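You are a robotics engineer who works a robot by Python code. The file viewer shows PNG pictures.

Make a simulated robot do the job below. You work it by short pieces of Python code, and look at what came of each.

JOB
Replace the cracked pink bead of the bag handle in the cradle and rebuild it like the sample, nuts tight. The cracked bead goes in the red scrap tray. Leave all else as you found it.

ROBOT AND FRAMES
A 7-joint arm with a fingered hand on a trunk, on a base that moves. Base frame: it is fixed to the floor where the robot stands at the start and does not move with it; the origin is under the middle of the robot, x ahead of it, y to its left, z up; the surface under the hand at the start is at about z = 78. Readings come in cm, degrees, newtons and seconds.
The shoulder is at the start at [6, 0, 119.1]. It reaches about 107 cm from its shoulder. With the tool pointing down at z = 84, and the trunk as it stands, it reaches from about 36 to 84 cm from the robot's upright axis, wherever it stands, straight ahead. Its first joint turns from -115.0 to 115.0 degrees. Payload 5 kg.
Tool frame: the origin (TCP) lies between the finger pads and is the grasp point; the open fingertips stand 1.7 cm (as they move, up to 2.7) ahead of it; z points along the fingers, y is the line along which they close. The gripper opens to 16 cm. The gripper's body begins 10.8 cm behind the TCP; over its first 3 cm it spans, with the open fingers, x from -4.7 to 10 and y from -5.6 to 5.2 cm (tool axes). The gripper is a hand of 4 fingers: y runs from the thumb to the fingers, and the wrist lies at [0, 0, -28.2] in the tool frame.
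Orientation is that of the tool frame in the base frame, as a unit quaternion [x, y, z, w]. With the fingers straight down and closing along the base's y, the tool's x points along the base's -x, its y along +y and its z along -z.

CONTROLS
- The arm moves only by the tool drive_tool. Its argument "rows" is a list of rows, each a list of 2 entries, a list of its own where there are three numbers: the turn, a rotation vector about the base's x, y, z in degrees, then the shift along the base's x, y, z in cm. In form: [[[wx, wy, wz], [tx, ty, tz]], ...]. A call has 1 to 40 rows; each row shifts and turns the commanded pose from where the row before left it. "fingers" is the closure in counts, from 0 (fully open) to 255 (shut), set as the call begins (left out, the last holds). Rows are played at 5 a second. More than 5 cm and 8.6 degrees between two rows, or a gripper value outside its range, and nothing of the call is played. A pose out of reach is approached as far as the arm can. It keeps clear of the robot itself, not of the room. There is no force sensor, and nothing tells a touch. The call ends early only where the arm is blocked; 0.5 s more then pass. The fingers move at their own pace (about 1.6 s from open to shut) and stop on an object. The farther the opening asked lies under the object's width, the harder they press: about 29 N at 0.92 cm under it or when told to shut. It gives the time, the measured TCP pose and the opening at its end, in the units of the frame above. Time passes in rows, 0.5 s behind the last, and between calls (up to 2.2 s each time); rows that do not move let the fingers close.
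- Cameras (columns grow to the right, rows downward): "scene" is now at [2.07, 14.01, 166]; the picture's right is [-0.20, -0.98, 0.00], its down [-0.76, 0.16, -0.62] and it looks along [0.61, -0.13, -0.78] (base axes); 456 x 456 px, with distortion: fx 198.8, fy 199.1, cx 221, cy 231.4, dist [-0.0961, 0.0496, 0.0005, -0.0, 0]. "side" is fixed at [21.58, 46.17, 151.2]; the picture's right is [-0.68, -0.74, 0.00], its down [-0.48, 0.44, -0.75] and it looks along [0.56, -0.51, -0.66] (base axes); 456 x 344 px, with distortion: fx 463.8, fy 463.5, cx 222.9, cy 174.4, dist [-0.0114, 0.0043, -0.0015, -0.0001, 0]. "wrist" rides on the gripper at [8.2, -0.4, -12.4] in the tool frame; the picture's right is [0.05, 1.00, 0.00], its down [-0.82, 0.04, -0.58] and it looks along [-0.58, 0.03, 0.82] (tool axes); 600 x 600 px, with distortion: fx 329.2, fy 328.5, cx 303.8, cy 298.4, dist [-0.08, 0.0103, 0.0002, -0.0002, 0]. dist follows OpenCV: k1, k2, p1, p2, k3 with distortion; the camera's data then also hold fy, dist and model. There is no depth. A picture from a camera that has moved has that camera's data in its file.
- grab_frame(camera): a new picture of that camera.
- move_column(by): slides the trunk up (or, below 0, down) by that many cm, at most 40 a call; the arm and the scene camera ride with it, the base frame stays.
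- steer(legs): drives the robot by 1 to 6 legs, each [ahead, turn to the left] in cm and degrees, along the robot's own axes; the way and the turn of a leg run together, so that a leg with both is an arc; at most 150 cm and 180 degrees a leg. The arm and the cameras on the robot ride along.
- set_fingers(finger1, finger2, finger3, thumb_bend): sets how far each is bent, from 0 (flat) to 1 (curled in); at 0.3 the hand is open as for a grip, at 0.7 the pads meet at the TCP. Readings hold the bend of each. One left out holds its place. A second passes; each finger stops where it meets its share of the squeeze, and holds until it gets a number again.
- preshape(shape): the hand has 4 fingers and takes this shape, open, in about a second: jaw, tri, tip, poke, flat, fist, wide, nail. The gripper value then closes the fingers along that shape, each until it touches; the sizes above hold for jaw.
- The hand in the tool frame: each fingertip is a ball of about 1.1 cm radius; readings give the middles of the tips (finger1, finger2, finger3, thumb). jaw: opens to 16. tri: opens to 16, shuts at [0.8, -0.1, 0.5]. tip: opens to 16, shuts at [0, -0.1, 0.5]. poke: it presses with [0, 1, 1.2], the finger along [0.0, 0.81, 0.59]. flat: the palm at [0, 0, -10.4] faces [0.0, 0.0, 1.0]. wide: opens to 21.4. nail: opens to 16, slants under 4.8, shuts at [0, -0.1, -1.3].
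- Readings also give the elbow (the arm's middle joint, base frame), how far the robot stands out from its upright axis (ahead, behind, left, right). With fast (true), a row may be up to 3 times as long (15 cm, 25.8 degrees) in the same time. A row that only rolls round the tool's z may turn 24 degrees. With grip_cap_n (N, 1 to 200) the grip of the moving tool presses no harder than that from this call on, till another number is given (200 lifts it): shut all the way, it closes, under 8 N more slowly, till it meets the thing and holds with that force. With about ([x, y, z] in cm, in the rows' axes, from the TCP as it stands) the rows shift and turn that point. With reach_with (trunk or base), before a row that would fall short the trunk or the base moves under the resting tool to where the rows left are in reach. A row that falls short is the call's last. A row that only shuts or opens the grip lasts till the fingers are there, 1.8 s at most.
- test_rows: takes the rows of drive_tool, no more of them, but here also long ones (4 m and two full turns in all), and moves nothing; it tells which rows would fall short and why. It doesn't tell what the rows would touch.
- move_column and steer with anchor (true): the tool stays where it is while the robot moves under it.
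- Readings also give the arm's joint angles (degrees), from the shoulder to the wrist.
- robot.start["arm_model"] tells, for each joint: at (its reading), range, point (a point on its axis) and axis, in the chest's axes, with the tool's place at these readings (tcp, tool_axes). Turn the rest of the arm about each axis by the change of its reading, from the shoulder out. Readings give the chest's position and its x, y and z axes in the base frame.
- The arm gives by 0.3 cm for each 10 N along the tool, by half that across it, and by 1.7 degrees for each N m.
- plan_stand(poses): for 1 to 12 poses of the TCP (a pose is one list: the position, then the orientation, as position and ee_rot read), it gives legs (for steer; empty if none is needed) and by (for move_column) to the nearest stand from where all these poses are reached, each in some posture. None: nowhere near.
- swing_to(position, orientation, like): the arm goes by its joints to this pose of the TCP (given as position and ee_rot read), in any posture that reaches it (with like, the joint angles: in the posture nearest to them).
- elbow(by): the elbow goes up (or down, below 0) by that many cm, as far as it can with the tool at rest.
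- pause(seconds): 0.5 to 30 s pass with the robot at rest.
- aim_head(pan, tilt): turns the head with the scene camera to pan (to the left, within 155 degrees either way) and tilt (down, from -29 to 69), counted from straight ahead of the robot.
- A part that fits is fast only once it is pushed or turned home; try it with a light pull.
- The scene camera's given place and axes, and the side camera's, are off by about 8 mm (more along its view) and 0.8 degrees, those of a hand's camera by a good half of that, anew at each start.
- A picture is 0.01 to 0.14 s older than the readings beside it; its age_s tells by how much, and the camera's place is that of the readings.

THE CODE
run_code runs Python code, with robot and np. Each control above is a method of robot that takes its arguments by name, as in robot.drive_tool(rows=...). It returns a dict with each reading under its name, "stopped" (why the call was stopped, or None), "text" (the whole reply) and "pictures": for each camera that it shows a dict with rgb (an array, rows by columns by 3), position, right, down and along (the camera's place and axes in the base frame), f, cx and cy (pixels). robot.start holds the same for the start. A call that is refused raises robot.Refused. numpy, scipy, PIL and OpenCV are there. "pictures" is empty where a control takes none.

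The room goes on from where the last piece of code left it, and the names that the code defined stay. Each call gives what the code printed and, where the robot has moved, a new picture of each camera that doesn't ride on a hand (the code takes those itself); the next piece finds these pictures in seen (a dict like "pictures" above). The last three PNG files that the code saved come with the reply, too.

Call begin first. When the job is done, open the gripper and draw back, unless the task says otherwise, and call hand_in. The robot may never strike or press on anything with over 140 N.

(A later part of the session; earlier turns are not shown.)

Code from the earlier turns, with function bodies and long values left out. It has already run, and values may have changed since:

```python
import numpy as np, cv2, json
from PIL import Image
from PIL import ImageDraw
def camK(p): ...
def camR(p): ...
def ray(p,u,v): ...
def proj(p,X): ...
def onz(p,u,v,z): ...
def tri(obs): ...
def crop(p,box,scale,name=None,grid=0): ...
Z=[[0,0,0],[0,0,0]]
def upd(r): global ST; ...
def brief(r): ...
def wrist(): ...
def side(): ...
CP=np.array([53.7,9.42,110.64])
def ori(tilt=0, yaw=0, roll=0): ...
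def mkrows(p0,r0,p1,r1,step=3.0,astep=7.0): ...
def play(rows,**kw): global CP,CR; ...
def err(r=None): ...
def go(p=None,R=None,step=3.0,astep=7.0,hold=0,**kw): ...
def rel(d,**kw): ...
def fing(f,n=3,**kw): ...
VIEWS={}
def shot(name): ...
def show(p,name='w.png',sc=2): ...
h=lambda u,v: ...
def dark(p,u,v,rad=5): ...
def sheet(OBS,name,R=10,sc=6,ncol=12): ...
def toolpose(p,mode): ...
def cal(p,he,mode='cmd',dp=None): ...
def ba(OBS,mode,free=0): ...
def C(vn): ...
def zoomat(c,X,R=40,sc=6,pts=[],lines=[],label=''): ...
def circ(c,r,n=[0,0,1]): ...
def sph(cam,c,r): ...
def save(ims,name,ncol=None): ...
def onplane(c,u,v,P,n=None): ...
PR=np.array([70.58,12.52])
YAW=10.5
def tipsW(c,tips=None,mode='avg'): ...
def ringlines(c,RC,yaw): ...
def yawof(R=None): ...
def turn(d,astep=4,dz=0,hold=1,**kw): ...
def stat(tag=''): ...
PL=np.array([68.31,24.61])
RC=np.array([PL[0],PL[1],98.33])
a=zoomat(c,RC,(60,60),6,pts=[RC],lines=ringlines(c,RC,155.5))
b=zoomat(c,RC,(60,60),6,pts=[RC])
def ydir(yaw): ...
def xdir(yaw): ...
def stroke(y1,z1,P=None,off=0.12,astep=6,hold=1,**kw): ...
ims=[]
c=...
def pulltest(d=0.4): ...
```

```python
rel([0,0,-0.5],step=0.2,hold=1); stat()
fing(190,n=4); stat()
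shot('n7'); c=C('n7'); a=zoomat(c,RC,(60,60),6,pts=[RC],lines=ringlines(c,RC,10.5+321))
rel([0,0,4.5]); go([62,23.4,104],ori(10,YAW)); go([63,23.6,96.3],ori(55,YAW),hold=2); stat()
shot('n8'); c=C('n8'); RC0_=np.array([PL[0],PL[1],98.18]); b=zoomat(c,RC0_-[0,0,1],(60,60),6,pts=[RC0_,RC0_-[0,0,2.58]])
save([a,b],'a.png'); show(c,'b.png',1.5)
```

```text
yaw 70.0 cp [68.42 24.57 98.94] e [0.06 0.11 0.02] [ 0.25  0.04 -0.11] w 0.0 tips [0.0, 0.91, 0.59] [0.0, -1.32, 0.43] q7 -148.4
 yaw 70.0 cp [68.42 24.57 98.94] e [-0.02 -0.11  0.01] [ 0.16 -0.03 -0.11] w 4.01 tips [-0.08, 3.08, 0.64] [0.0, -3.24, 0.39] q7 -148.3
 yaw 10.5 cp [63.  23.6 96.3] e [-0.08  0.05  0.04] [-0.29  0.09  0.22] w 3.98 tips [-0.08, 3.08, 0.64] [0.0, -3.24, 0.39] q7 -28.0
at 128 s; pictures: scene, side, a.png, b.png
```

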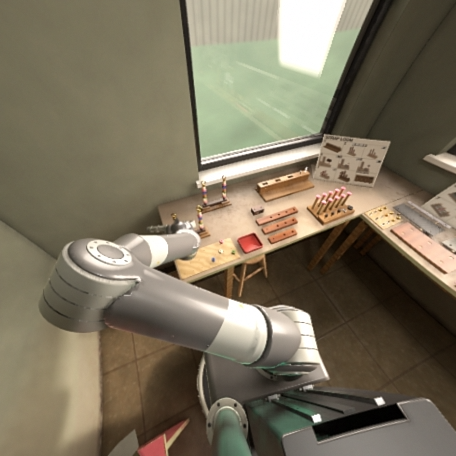

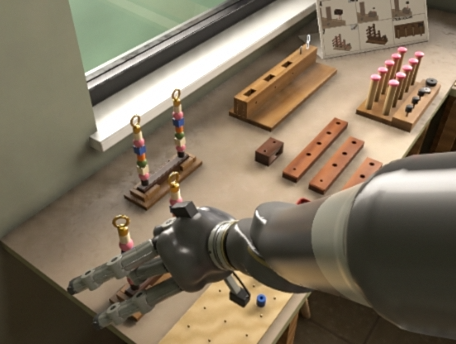

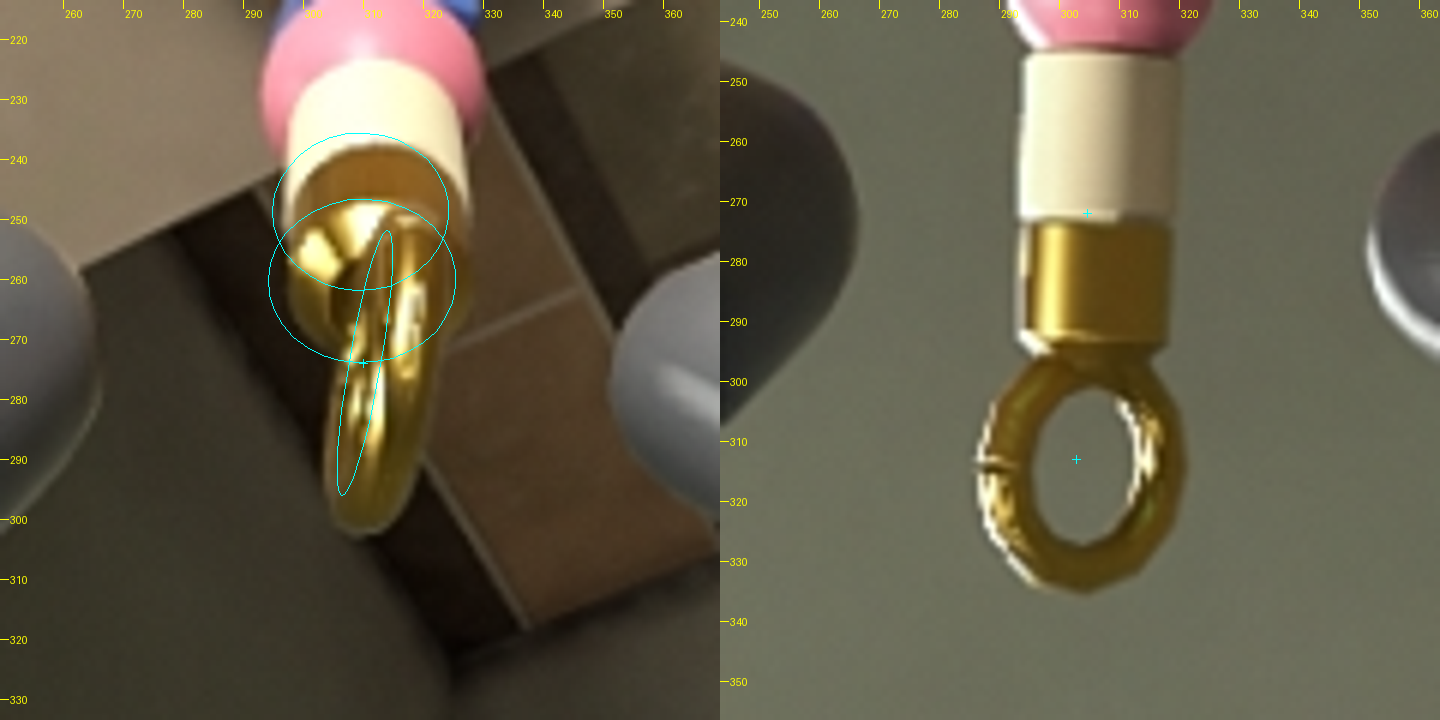

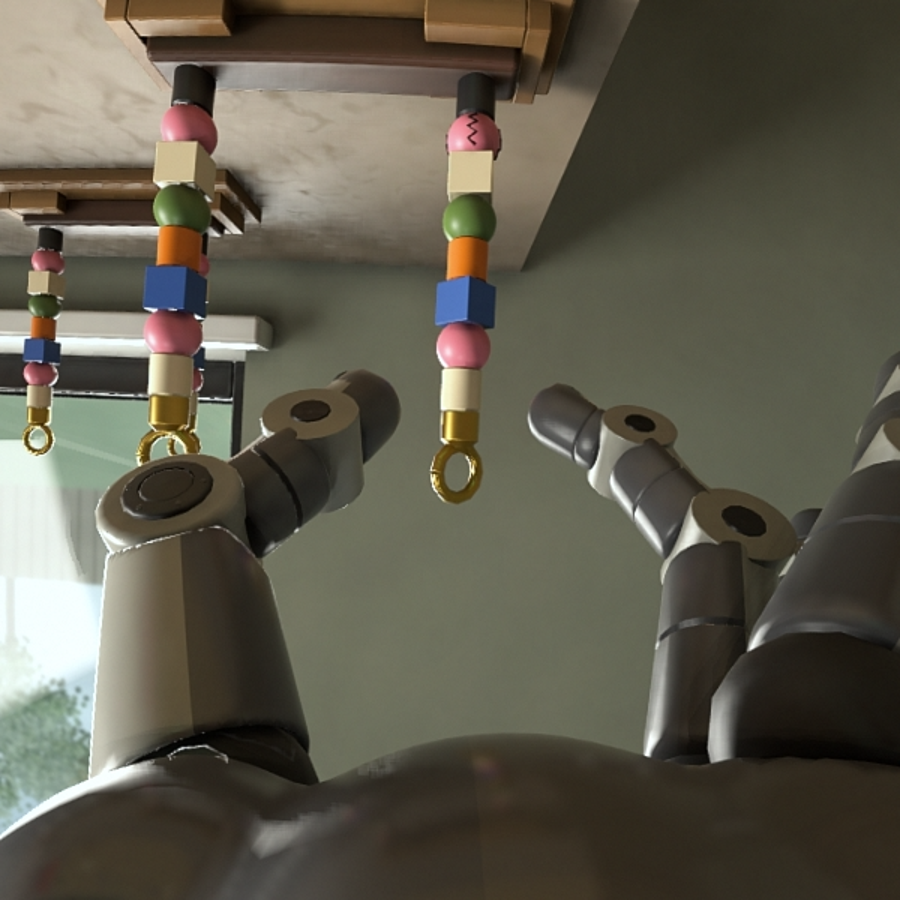

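```python
def rect(c,P,z0,z1,w=2.0,res=60,n=None,label=''):
    P=np.array([P[0],P[1],0.]); n=(P-c['position']) if n is None else np.array(n,float); n=n.copy(); n[2]=0; n/=np.linalg.norm(n); t=np.array([n[1],-n[0],0])
    s=np.arange(-w,w,1/res); z=np.arange(z1,z0,-1/res); S,Zz=np.meshgrid(s,z)
    X=P+S[...,None]*t+Zz[...,None]*np.array([0,0,1.]); uv=proj(c,X.reshape(-1,3)).reshape(*S.shape,2).astype(np.float32)
    im=Image.fromarray(cv2.remap(c['rgb'],uv[...,0],uv[...,1],cv2.INTER_CUBIC)); d=ImageDraw.Draw(im)
    for zz in np.arange(np.ceil(z0*2)/2,z1,0.5):
        y=(z1-zz)*res; d.line([0,y,14,y],fill='cyan'); d.line([im.width-14,y,im.width,y],fill='cyan'); d.text((16,y-5),'%.1f'%zz,fill='cyan')
    d.line([w*res,0,w*res,10],fill='cyan');d.line([w*res,im.height-10,w*res,im.height],fill='cyan'); d.text((w*res+10,2),label,fill='white')
    return np.array(im)
save([rect(C(v),P,89.5,100.5,res=90,label=v) for v,P in [('v4',PL),('n5',PL),('n8',PL),('v4',PR),('n8',PR)]],'a.png')
```

```text
at 128 s; pictures: a.png
```

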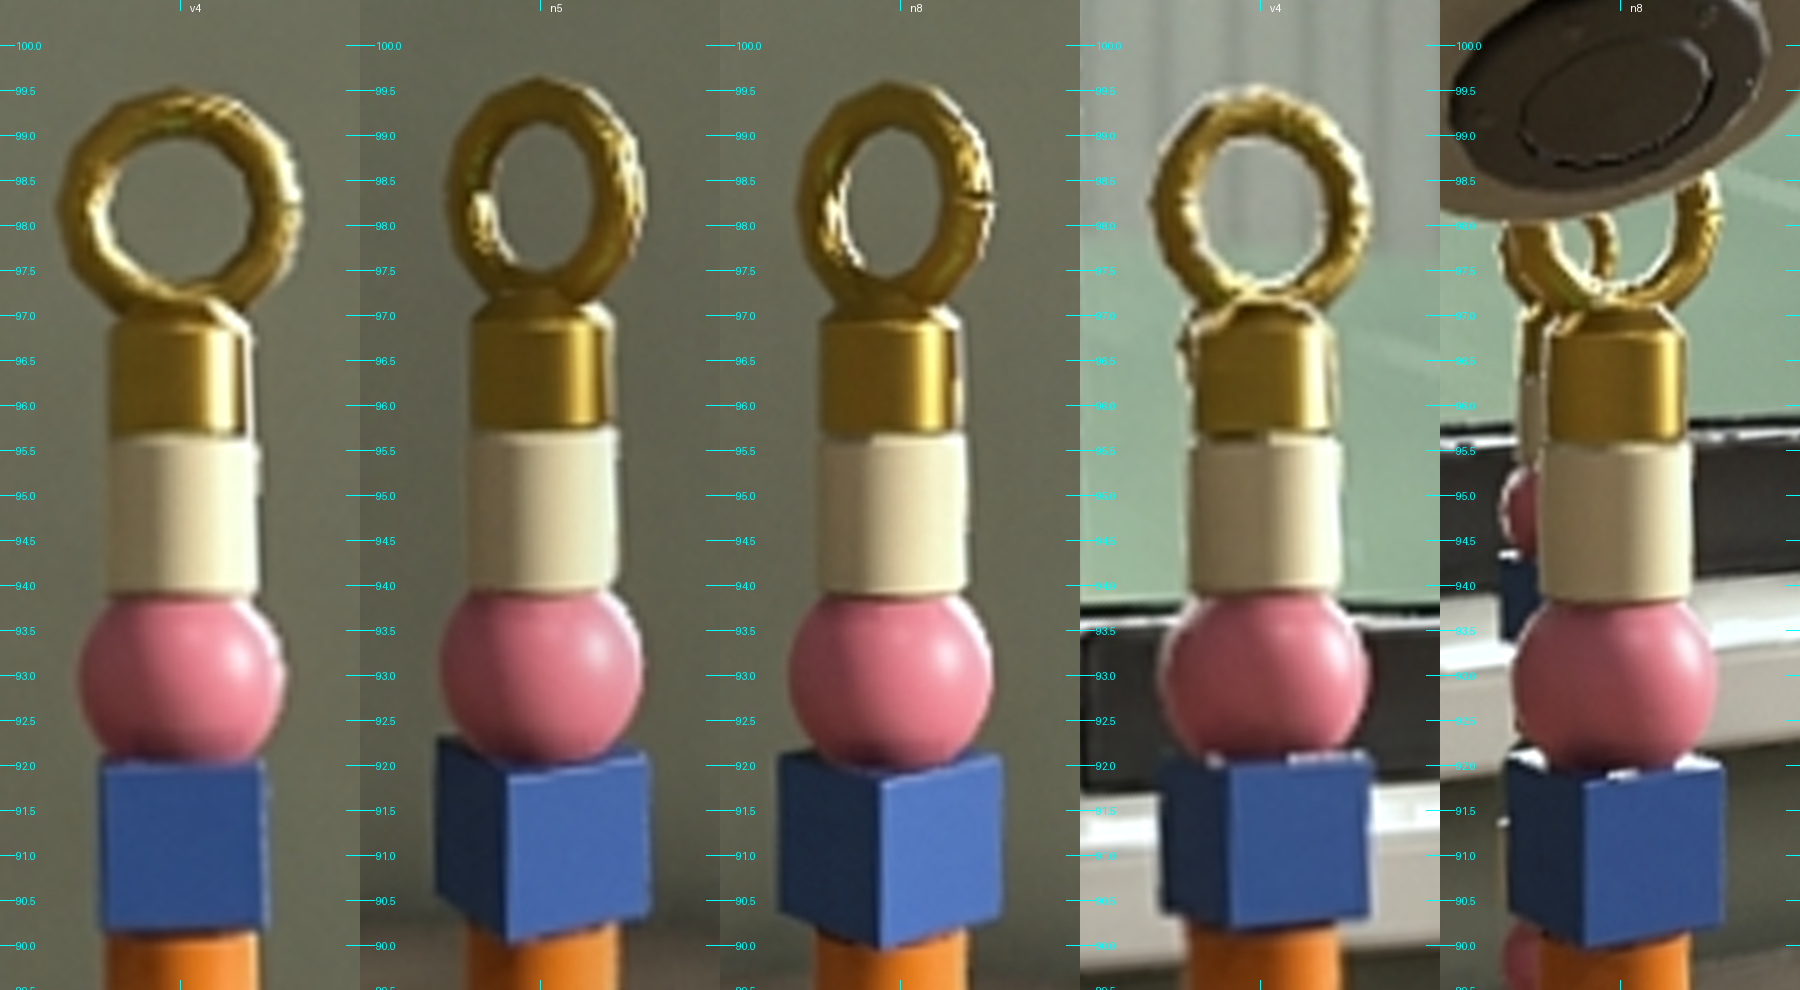

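```python
RINGYAW=10.5+321   # world yaw of ring normal, cumulative
def grabring(yaw,z,cap=6):
    P=np.array([PL[0],PL[1],0])-0.08*ydir(yaw)
    y0=yawof(); 
    if y0>120: y0-=360
    if abs(y0-yaw)>90: go([P[0],P[1],CP[2]],ori(0,(y0+yaw)/2),astep=8.4)
    go([P[0],P[1],CP[2]],ori(0,yaw),astep=8.4)
    go([P[0],P[1],z],step=1.5,hold=1); fing(225,n=2,grip_cap_n=cap); fing(255,n=5,grip_cap_n=cap)
go([62,23.4,104],ori(10,YAW)); go([PL[0],PL[1],103.5],ori(0,-20))
grabring(-118,98.78); stat()
shot('t'); a=zoomat(C('t'),RC,(50,70),5,pts=[RC])
stroke(72,98.85,grip_cap_n=8); stat()
shot('t'); b=zoomat(C('t'),RC,(50,70),5,pts=[RC]); save([a,b],'b.png')
pulltest(0.5)
```

```text
yaw -118.0 cp [68.24 24.65 98.78] e [-0.01  0.08 -0.06] [-0.1  -0.06  0.26] w 0.0 tips [0.04, 1.04, 0.72] [0.04, -1.02, 0.39] q7 26.9
 yaw 72.0 cp [68.42 24.57 98.85] e [-0.07 -0.08 -0.08] [ 0.14  0.39 -0.14] w 0.0 tips [0.07, 1.04, 0.61] [0.04, -1.02, 0.39] q7 -146.9
 yaw 72.0 cp [68.42 24.57 99.35] e [-0.02  0.01 -0.24] [0.09 0.07 0.18] w 0.0 tips [0.07, 1.04, 0.61] [0.04, -1.02, 0.39] q7 -147.2
at 149 s; pictures: scene, side, b.png, a.png
```

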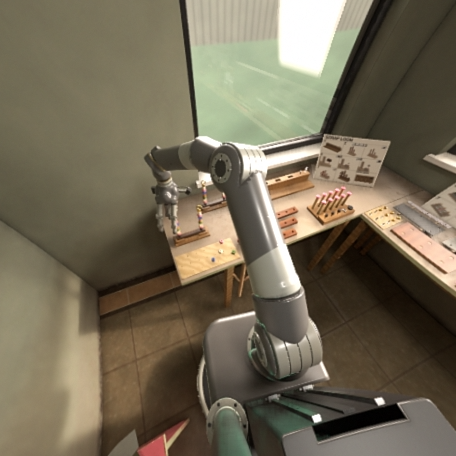

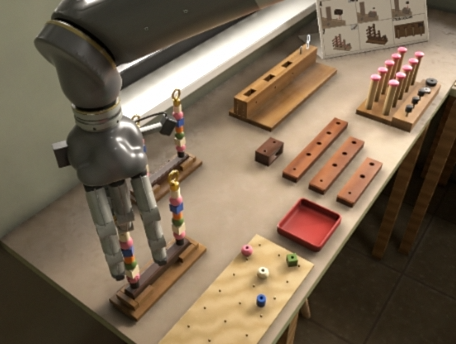

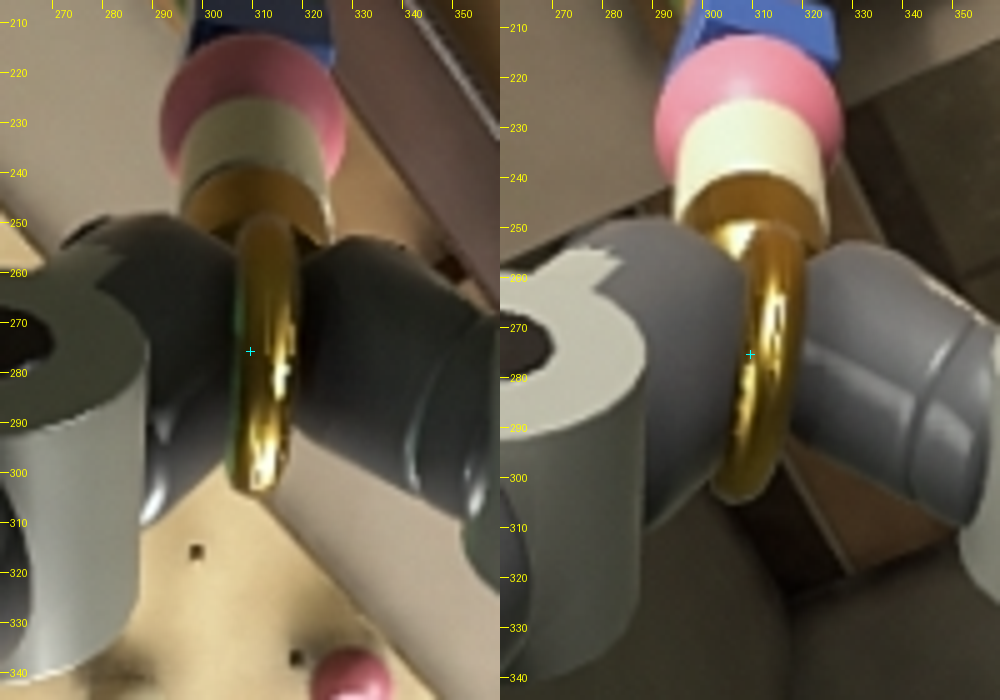

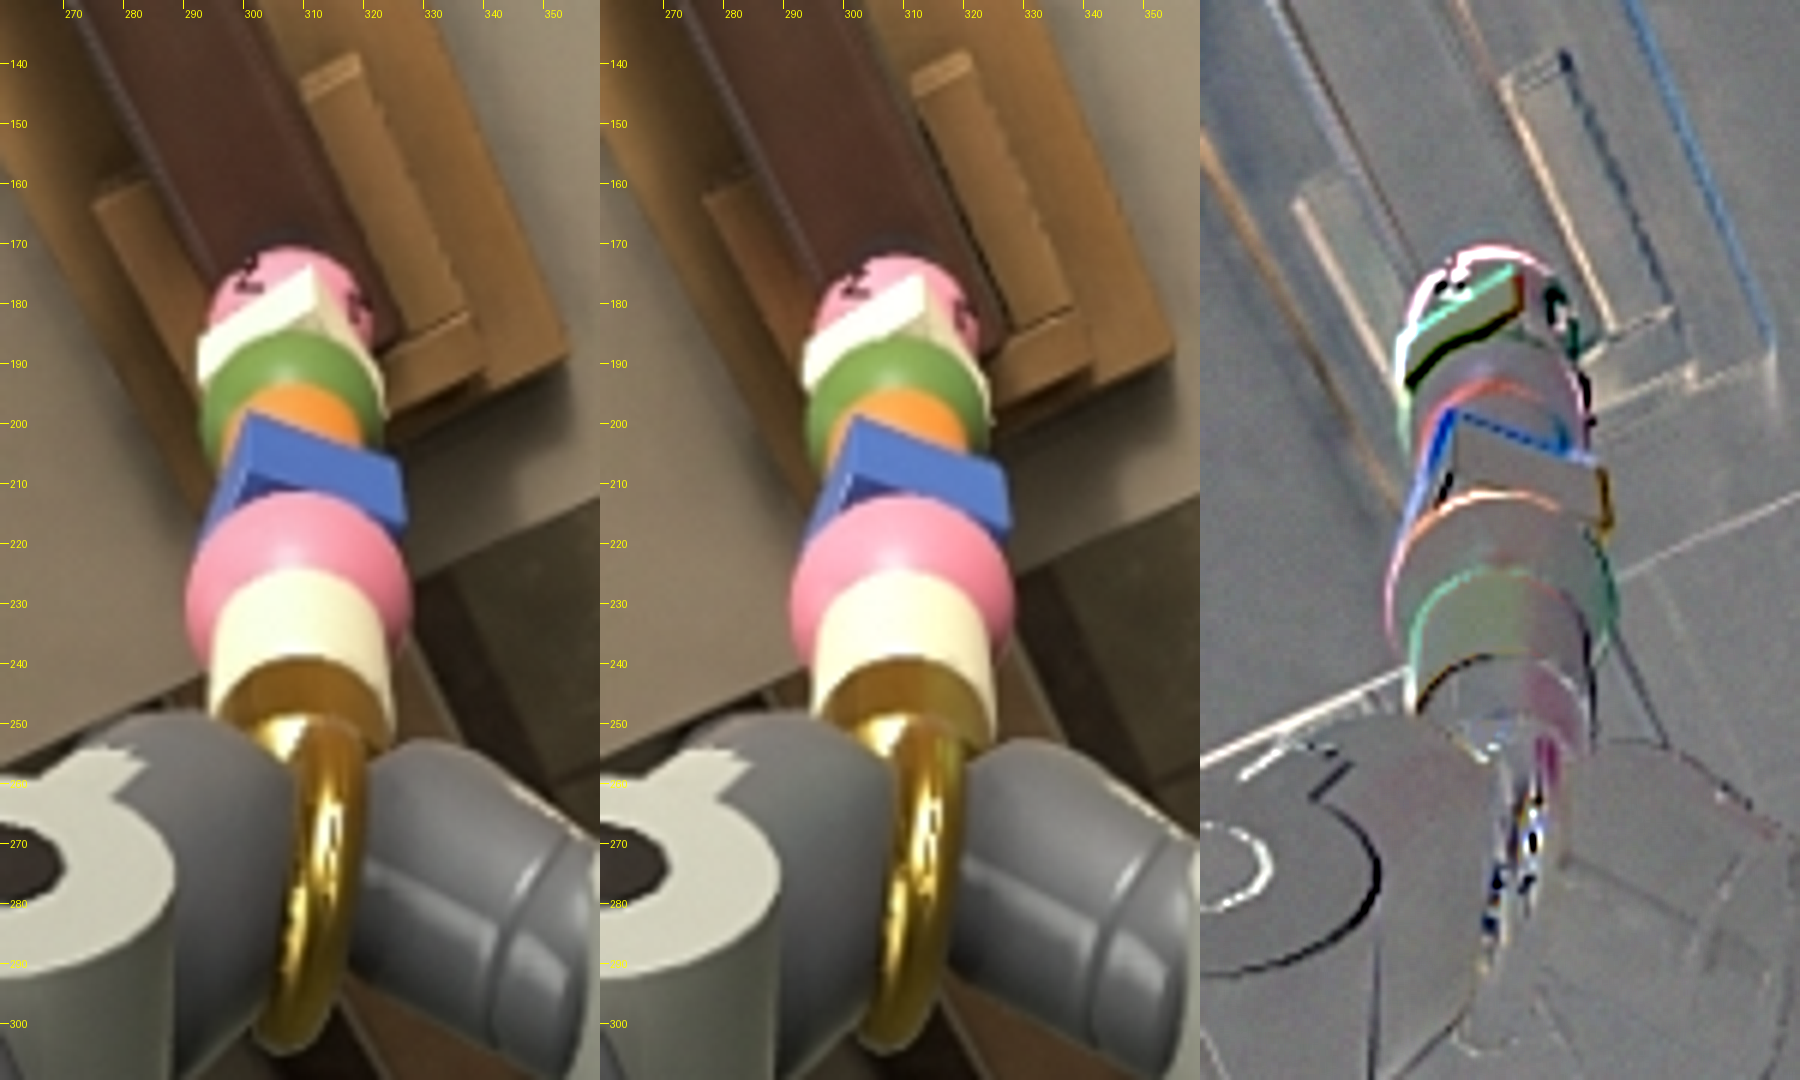

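```python
RINGYAW+=183
rel([0,0,-0.55],step=0.2,hold=1); fing(190,n=4); rel([0,0,3.5])
grabring(-115,98.85); stat()
stroke(72,98.9,grip_cap_n=8); stat(); RINGYAW+=180
pulltest(0.5)
rel([0,0,-0.55],step=0.2,hold=1); stat()
```

```text
yaw -115.0 cp [68.24 24.64 98.85] e [-0.01 -0.    0.01] [-0.16  0.04  0.5 ] w 0.02 tips [-0.04, 0.89, 0.44] [-0.04, -1.22, 0.46] q7 24.0
 yaw 72.0 cp [68.42 24.57 98.9 ] e [-0.04  0.1   0.04] [0.19 0.13 0.02] w 0.01 tips [0.05, 0.77, 0.52] [-0.1, -1.09, 0.46] q7 -146.8
 yaw 72.0 cp [68.42 24.57 99.4 ] e [ 0.07 -0.02 -0.15] [-0.   -0.   -0.23] w 0.01 tips [0.05, 0.77, 0.52] [0.07, -1.16, 0.43] q7 -146.8
 yaw 72.0 cp [68.42 24.57 98.85] e [-0.1   0.12  0.08] [ 0.07 -0.09 -0.23] w 0.01 tips [0.05, 0.77, 0.52] [0.07, -1.16, 0.43] q7 -146.4
at 173 s; pictures: scene, side, a.png
```

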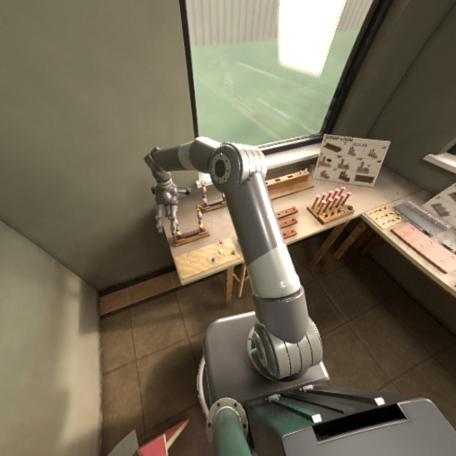

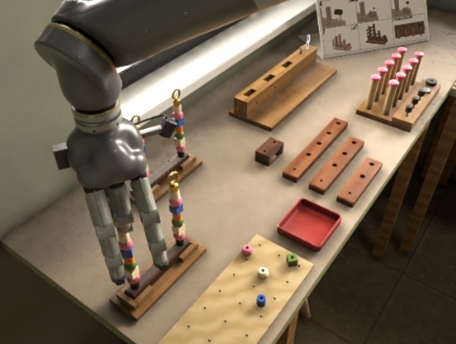

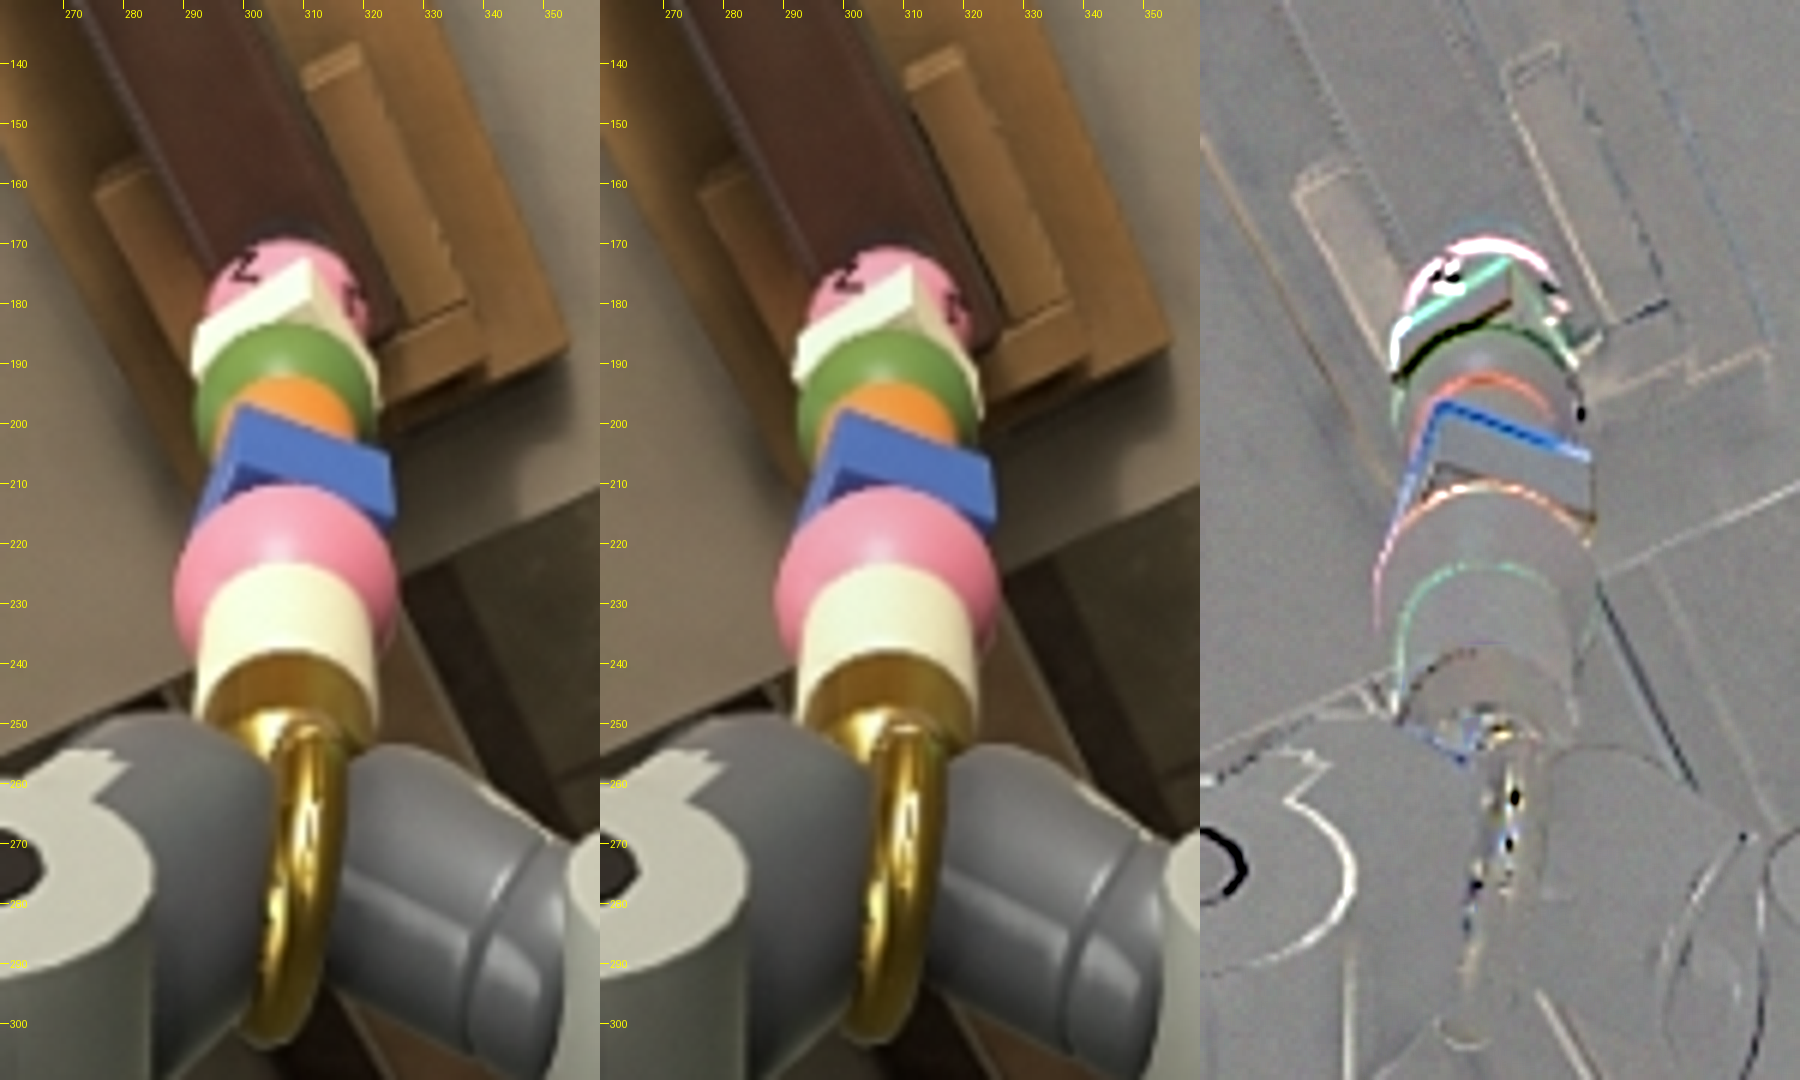

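```python
def sidelook(name,z=95.0,d=4.5):
    P=np.array([PL[0],PL[1],0])
    if CP[2]<103: go([CP[0],CP[1],103.3])
    go(P-6.3*xdir(YAW)+[0,0,104],ori(10,YAW),astep=8.4); go(P-d*xdir(YAW)+[0,0,z],ori(55,YAW),hold=2); shot(name); return C(name)
def backup():
    P=np.array([PL[0],PL[1],0])
    go(P-6.3*xdir(YAW)+[0,0,104],ori(10,YAW)); go([PL[0],PL[1],103.5],ori(0,YAW))
fing(190,n=4)
c=sidelook('n9',95.0,5.4); stat(); print(c['position'])
save([rect(C(v),P,89.5,100.5,res=90,label=v) for v,P in [('v4',PL),('n8',PL),('n9',PL)]],'a.png'); show(c,'b.png',1.5)
```

```text
yaw 10.5 cp [63.   23.63 95.  ] e [-0.09  0.14 -0.11] [-0.2   0.2   0.28] w 4.12 tips [0.02, 3.08, 0.63] [0.03, -3.3, 0.35] q7 -11.1
[48.06 20.38 95.63]
at 181 s; pictures: scene, side, a.png, b.png
```

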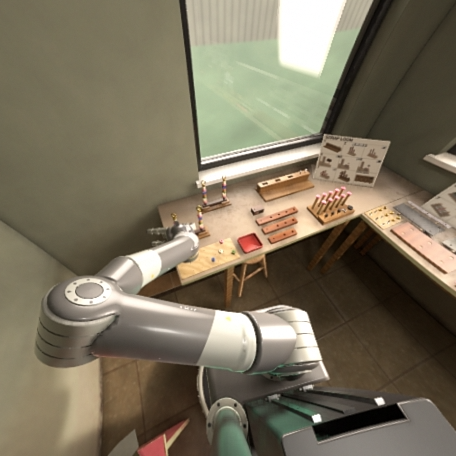

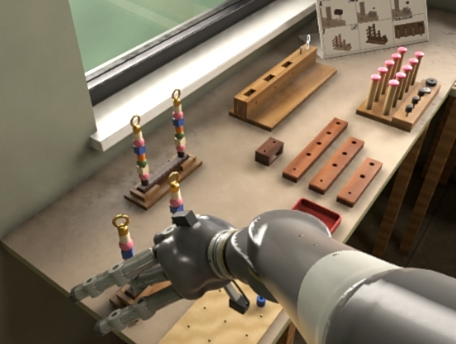

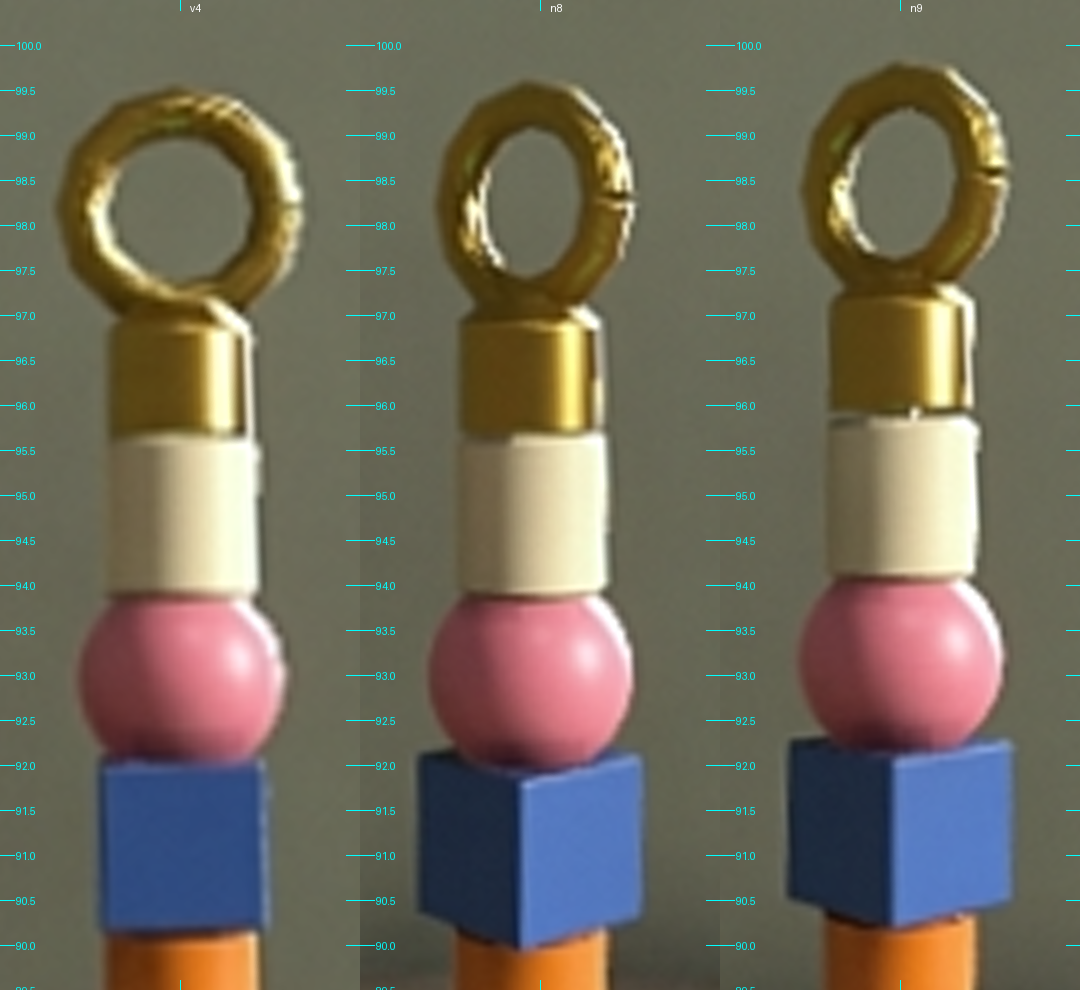

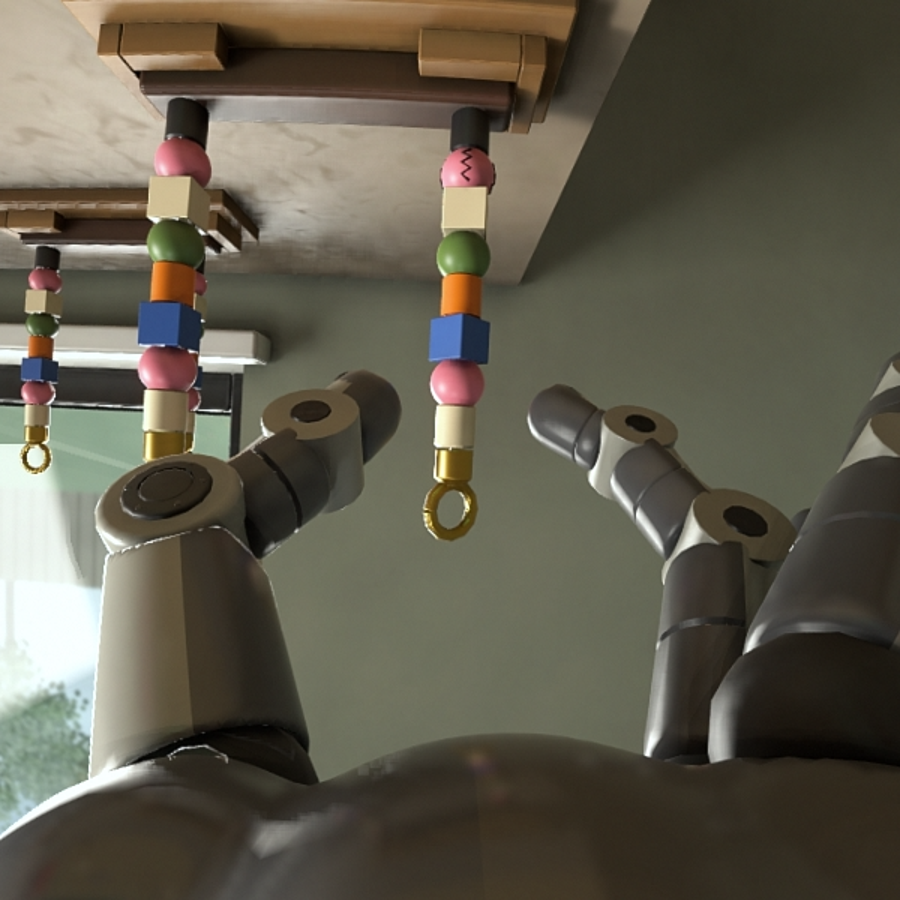

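```python
import datetime; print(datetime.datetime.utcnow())
def creamlen(p):
    # length in px of the cream bead between the pink one and the gold nut, seen from above
    im=p['rgb'].astype(float); 
    g=im[...,1]/(im[...,0]+1); b=im[...,2]/(im[...,0]+1)
    pink=(g[205:235,285:335]<0.75)&(im[205:235,285:335,0]>120)&(b[205:235,285:335]>0.55)&(b[205:235,285:335]>g[205:235,285:335]*0.95)
    u=int(round(np.nonzero(pink)[1].mean()+285))
    G=g[:,u-1:u+2].mean(1); B=b[:,u-1:u+2].mean(1)
    v=np.nonzero(pink[:,u-285])[0].min()+205+2
    while G[v]<0.8: v+=1
    v1=v-1+(0.8-G[v-1])/(G[v]-G[v-1])
    v+=2
    while B[v]>0.5: v+=1
    v2=v-1+(B[v-1]-0.5)/(B[v-1]-B[v])
    return u,round(v1,2),round(v2,2),round(v2-v1,2)
print(creamlen(VIEWS['pa']),creamlen(VIEWS['pb']),creamlen(VIEWS['n4']),creamlen(VIEWS['n7']))
backup()
ZN=98.88; NS=4
def unscrew1():
    global ZN,RINGYAW,NS
    grabring(-115,ZN); ZN+=0.035
    stroke(72,ZN,grip_cap_n=8); RINGYAW+=180; NS+=1; stat(str(NS))
    pulltest(0.45); a=creamlen(VIEWS['pa']); b=creamlen(VIEWS['pb']); print(a,b)
    if b[3]-a[3]>1.8: print('FREE'); return True
    rel([0,0,-0.48],step=0.2,hold=1); return False
free=unscrew1()
if not free:
    fing(190,n=4); rel([0,0,3.5]); free=unscrew1()
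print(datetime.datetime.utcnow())
```

```text
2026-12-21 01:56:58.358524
(307, np.float64(219.49), np.float64(238.51), np.float64(19.02)) (307, np.float64(219.96), np.float64(238.54), np.float64(18.58)) (311, np.float64(219.19), np.float64(236.29), np.float64(17.11)) (312, np.float64(220.59), np.float64(238.12), np.float64(17.52))
5 yaw 72.0 cp [68.42 24.57 98.91] e [-0.12 -0.   -0.07] [-0.04  0.25  0.02] w 0.0 tips [-0.03, 0.97, 0.77] [-0.01, -1.09, 0.42] q7 -155.0
 yaw 72.0 cp [68.42 24.57 99.37] e [-0.03  0.07 -0.23] [-0.02  0.41 -0.07] w 0.0 tips [0.06, 0.95, 0.67] [0.08, -1.1, 0.56] q7 -155.2
(309, np.float64(220.4), np.float64(240.12), np.float64(19.72)) (308, np.float64(221.41), np.float64(239.57), np.float64(18.16))
6 yaw 72.0 cp [68.42 24.57 98.95] e [-0.1   0.07 -0.07] [ 0.19  0.13 -0.3 ] w 0.0 tips [-0.01, 0.93, 0.6] [-0.04, -1.21, 0.43] q7 -153.7
 yaw 72.0 cp [68.42 24.57 99.4 ] e [-0.11 -0.   -0.28] [ 0.12  0.23 -0.39] w 0.0 tips [-0.01, 0.93, 0.6] [-0.04, -1.21, 0.43] q7 -153.7
(307, np.float64(220.71), np.float64(240.58), np.float64(19.86)) (306, np.float64(221.14), np.float64(240.13), np.float64(18.99))
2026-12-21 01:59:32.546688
at 227 s; pictures: scene, side, a.png
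```

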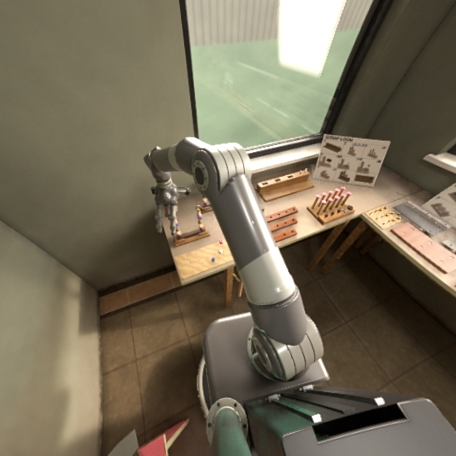

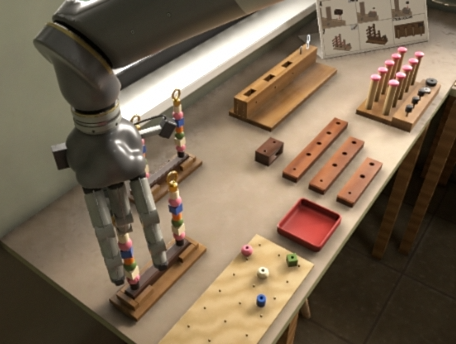

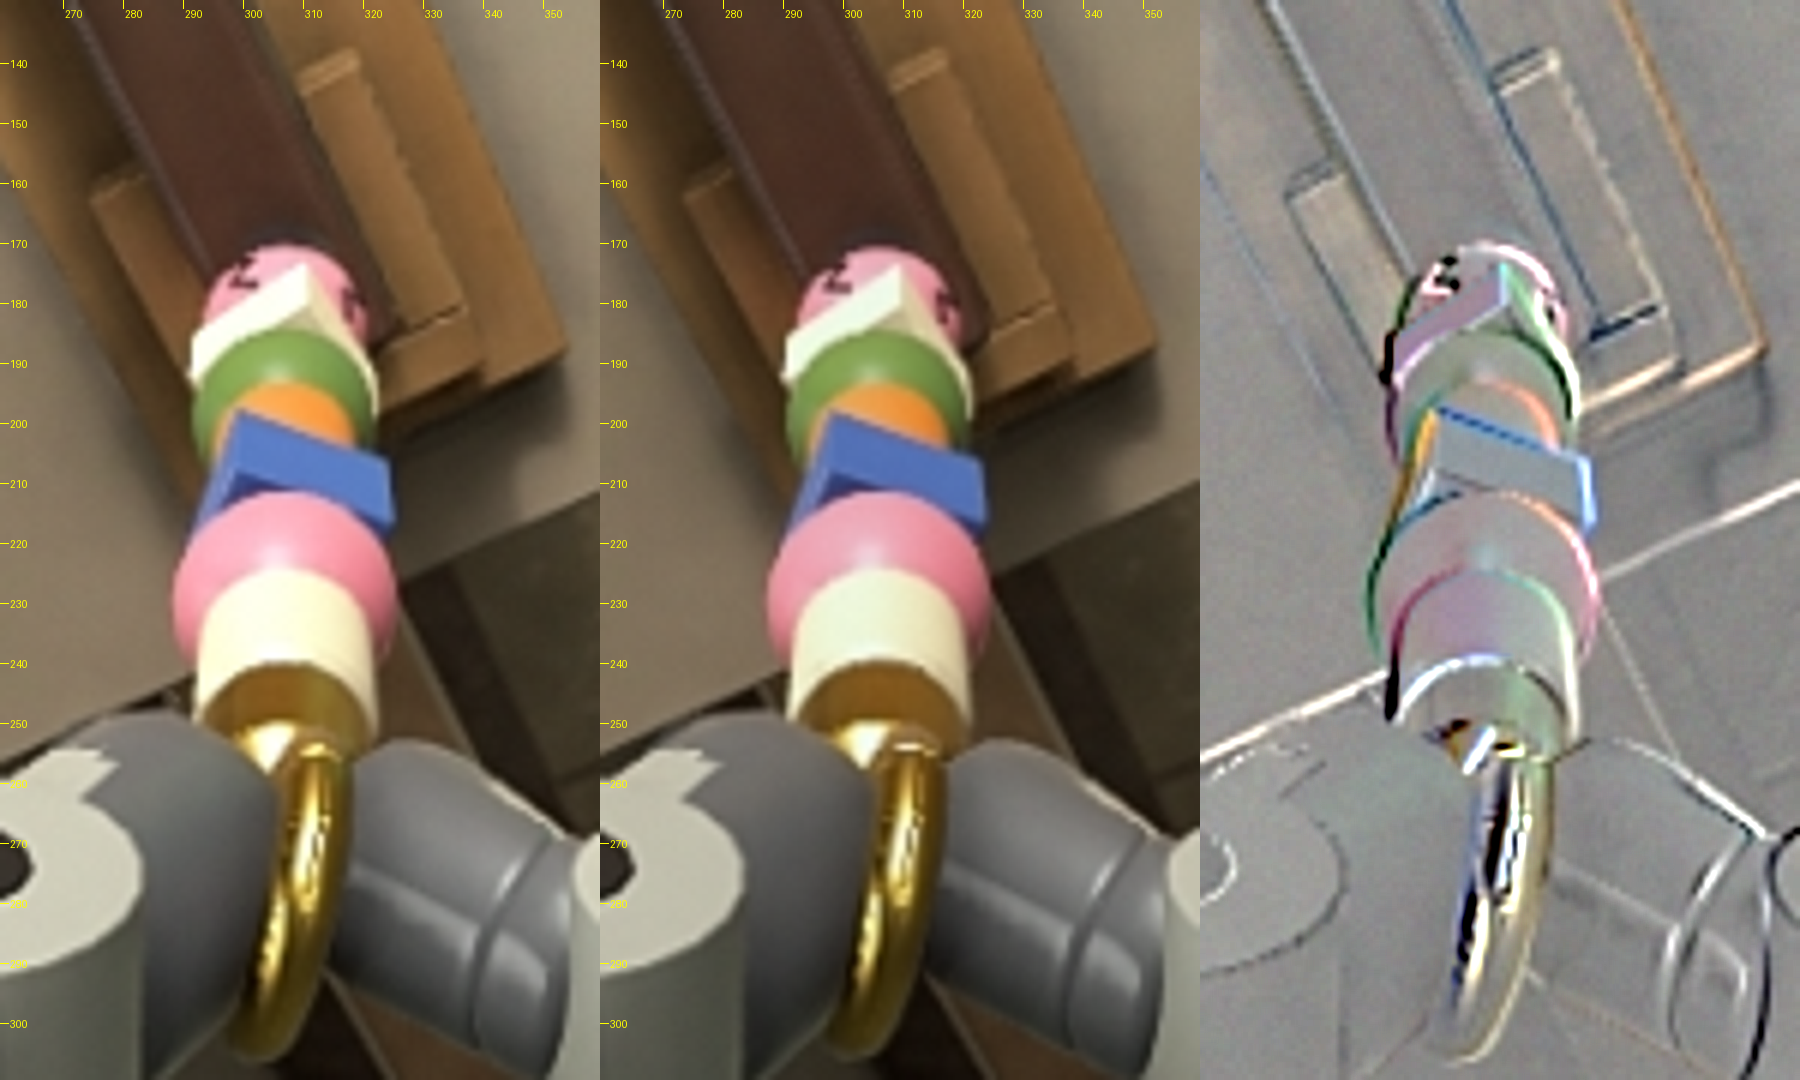

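```python
def creamlen(p):
    im=p['rgb'].astype(float); 
    g=im[...,1]/(im[...,0]+1); b=im[...,2]/(im[...,0]+1)
    sl=(slice(195,235),slice(285,335))
    pink=(g[sl]<0.75)&(im[sl][...,0]>120)&(b[sl]>0.55)&(b[sl]>g[sl]*0.95)
    u=int(round(np.nonzero(pink)[1].mean()+285))
    Rr=im[:,u-1:u+2,0].mean(1); B=b[:,u-1:u+2].mean(1)
    v=np.nonzero(pink[:,u-285])[0].min()+195
    d=np.diff(Rr[v-3:v+3]); w=np.clip(d,0,None)**2; v1=(w*(np.arange(v-3,v+2)+.5)).sum()/w.sum()
    v+=18
    while B[v]>0.5: v+=1
    v2=v-1+(B[v-1]-0.5)/(B[v-1]-B[v])
    return u,float(round(v1,2)),float(round(v2,2)),float(round(v2-v1,2))
print(creamlen(VIEWS['pa']),creamlen(VIEWS['pb']),creamlen(VIEWS['n4']),creamlen(VIEWS['n7']))
ZN+=0.08
for i in range(3):
    fing(190,n=4); rel([0,0,3.5]); free=unscrew1()
    if free: break
```

```text
(307, 211.54, 240.58, 29.04) (306, 211.53, 240.13, 28.6) (311, 209.12, 236.29, 27.18) (312, 210.57, 238.12, 27.54)
7 yaw 72.0 cp [68.42 24.57 99.06] e [-0.11  0.08 -0.01] [ 0.19  0.13 -0.39] w 0.04 tips [0.03, 0.98, 0.59] [0.06, -1.23, 0.36] q7 -152.5
 yaw 72.0 cp [68.42 24.57 99.52] e [-0.24  0.12 -0.25] [ 0.05  0.32 -0.39] w 0.0 tips [0.08, 0.85, 0.57] [0.06, -1.13, 0.42] q7 -152.7
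(308, 210.59, 239.91, 29.31) (307, 210.41, 238.94, 28.53)
8 yaw 72.0 cp [68.42 24.57 99.1 ] e [-0.26  0.07 -0.19] [ 0.07 -0.09 -0.39] w 0.0 tips [0.0, 0.89, 0.59] [-0.03, -1.23, 0.39] q7 -152.1
 yaw 72.0 cp [68.42 24.57 99.55] e [-0.21  0.16 -0.29] [-0.    0.   -0.55] w 0.0 tips [0.0, 0.89, 0.59] [-0.03, -1.23, 0.39] q7 -152.2
(308, 210.69, 240.31, 29.62) (307, 210.48, 239.59, 29.12)
9 yaw 72.0 cp [68.42 24.57 99.13] e [-0.38  0.3  -0.11] [ 0.16 -0.03 -0.39] w 0.01 tips [-0.02, 0.93, 0.5] [0.01, -0.87, 0.32] q7 -151.8
 yaw 72.0 cp [68.42 24.57 99.58] e [-0.26  0.23 -0.32] [ 0.03  0.16 -0.64] w 0.01 tips [-0.02, 0.93, 0.5] [-0.01, -0.83, 0.44] q7 -151.6
(308, 211.22, 242.17, 30.95) (308, 206.75, 238.13, 31.38)
at 295 s; pictures: scene, side, a.png
```

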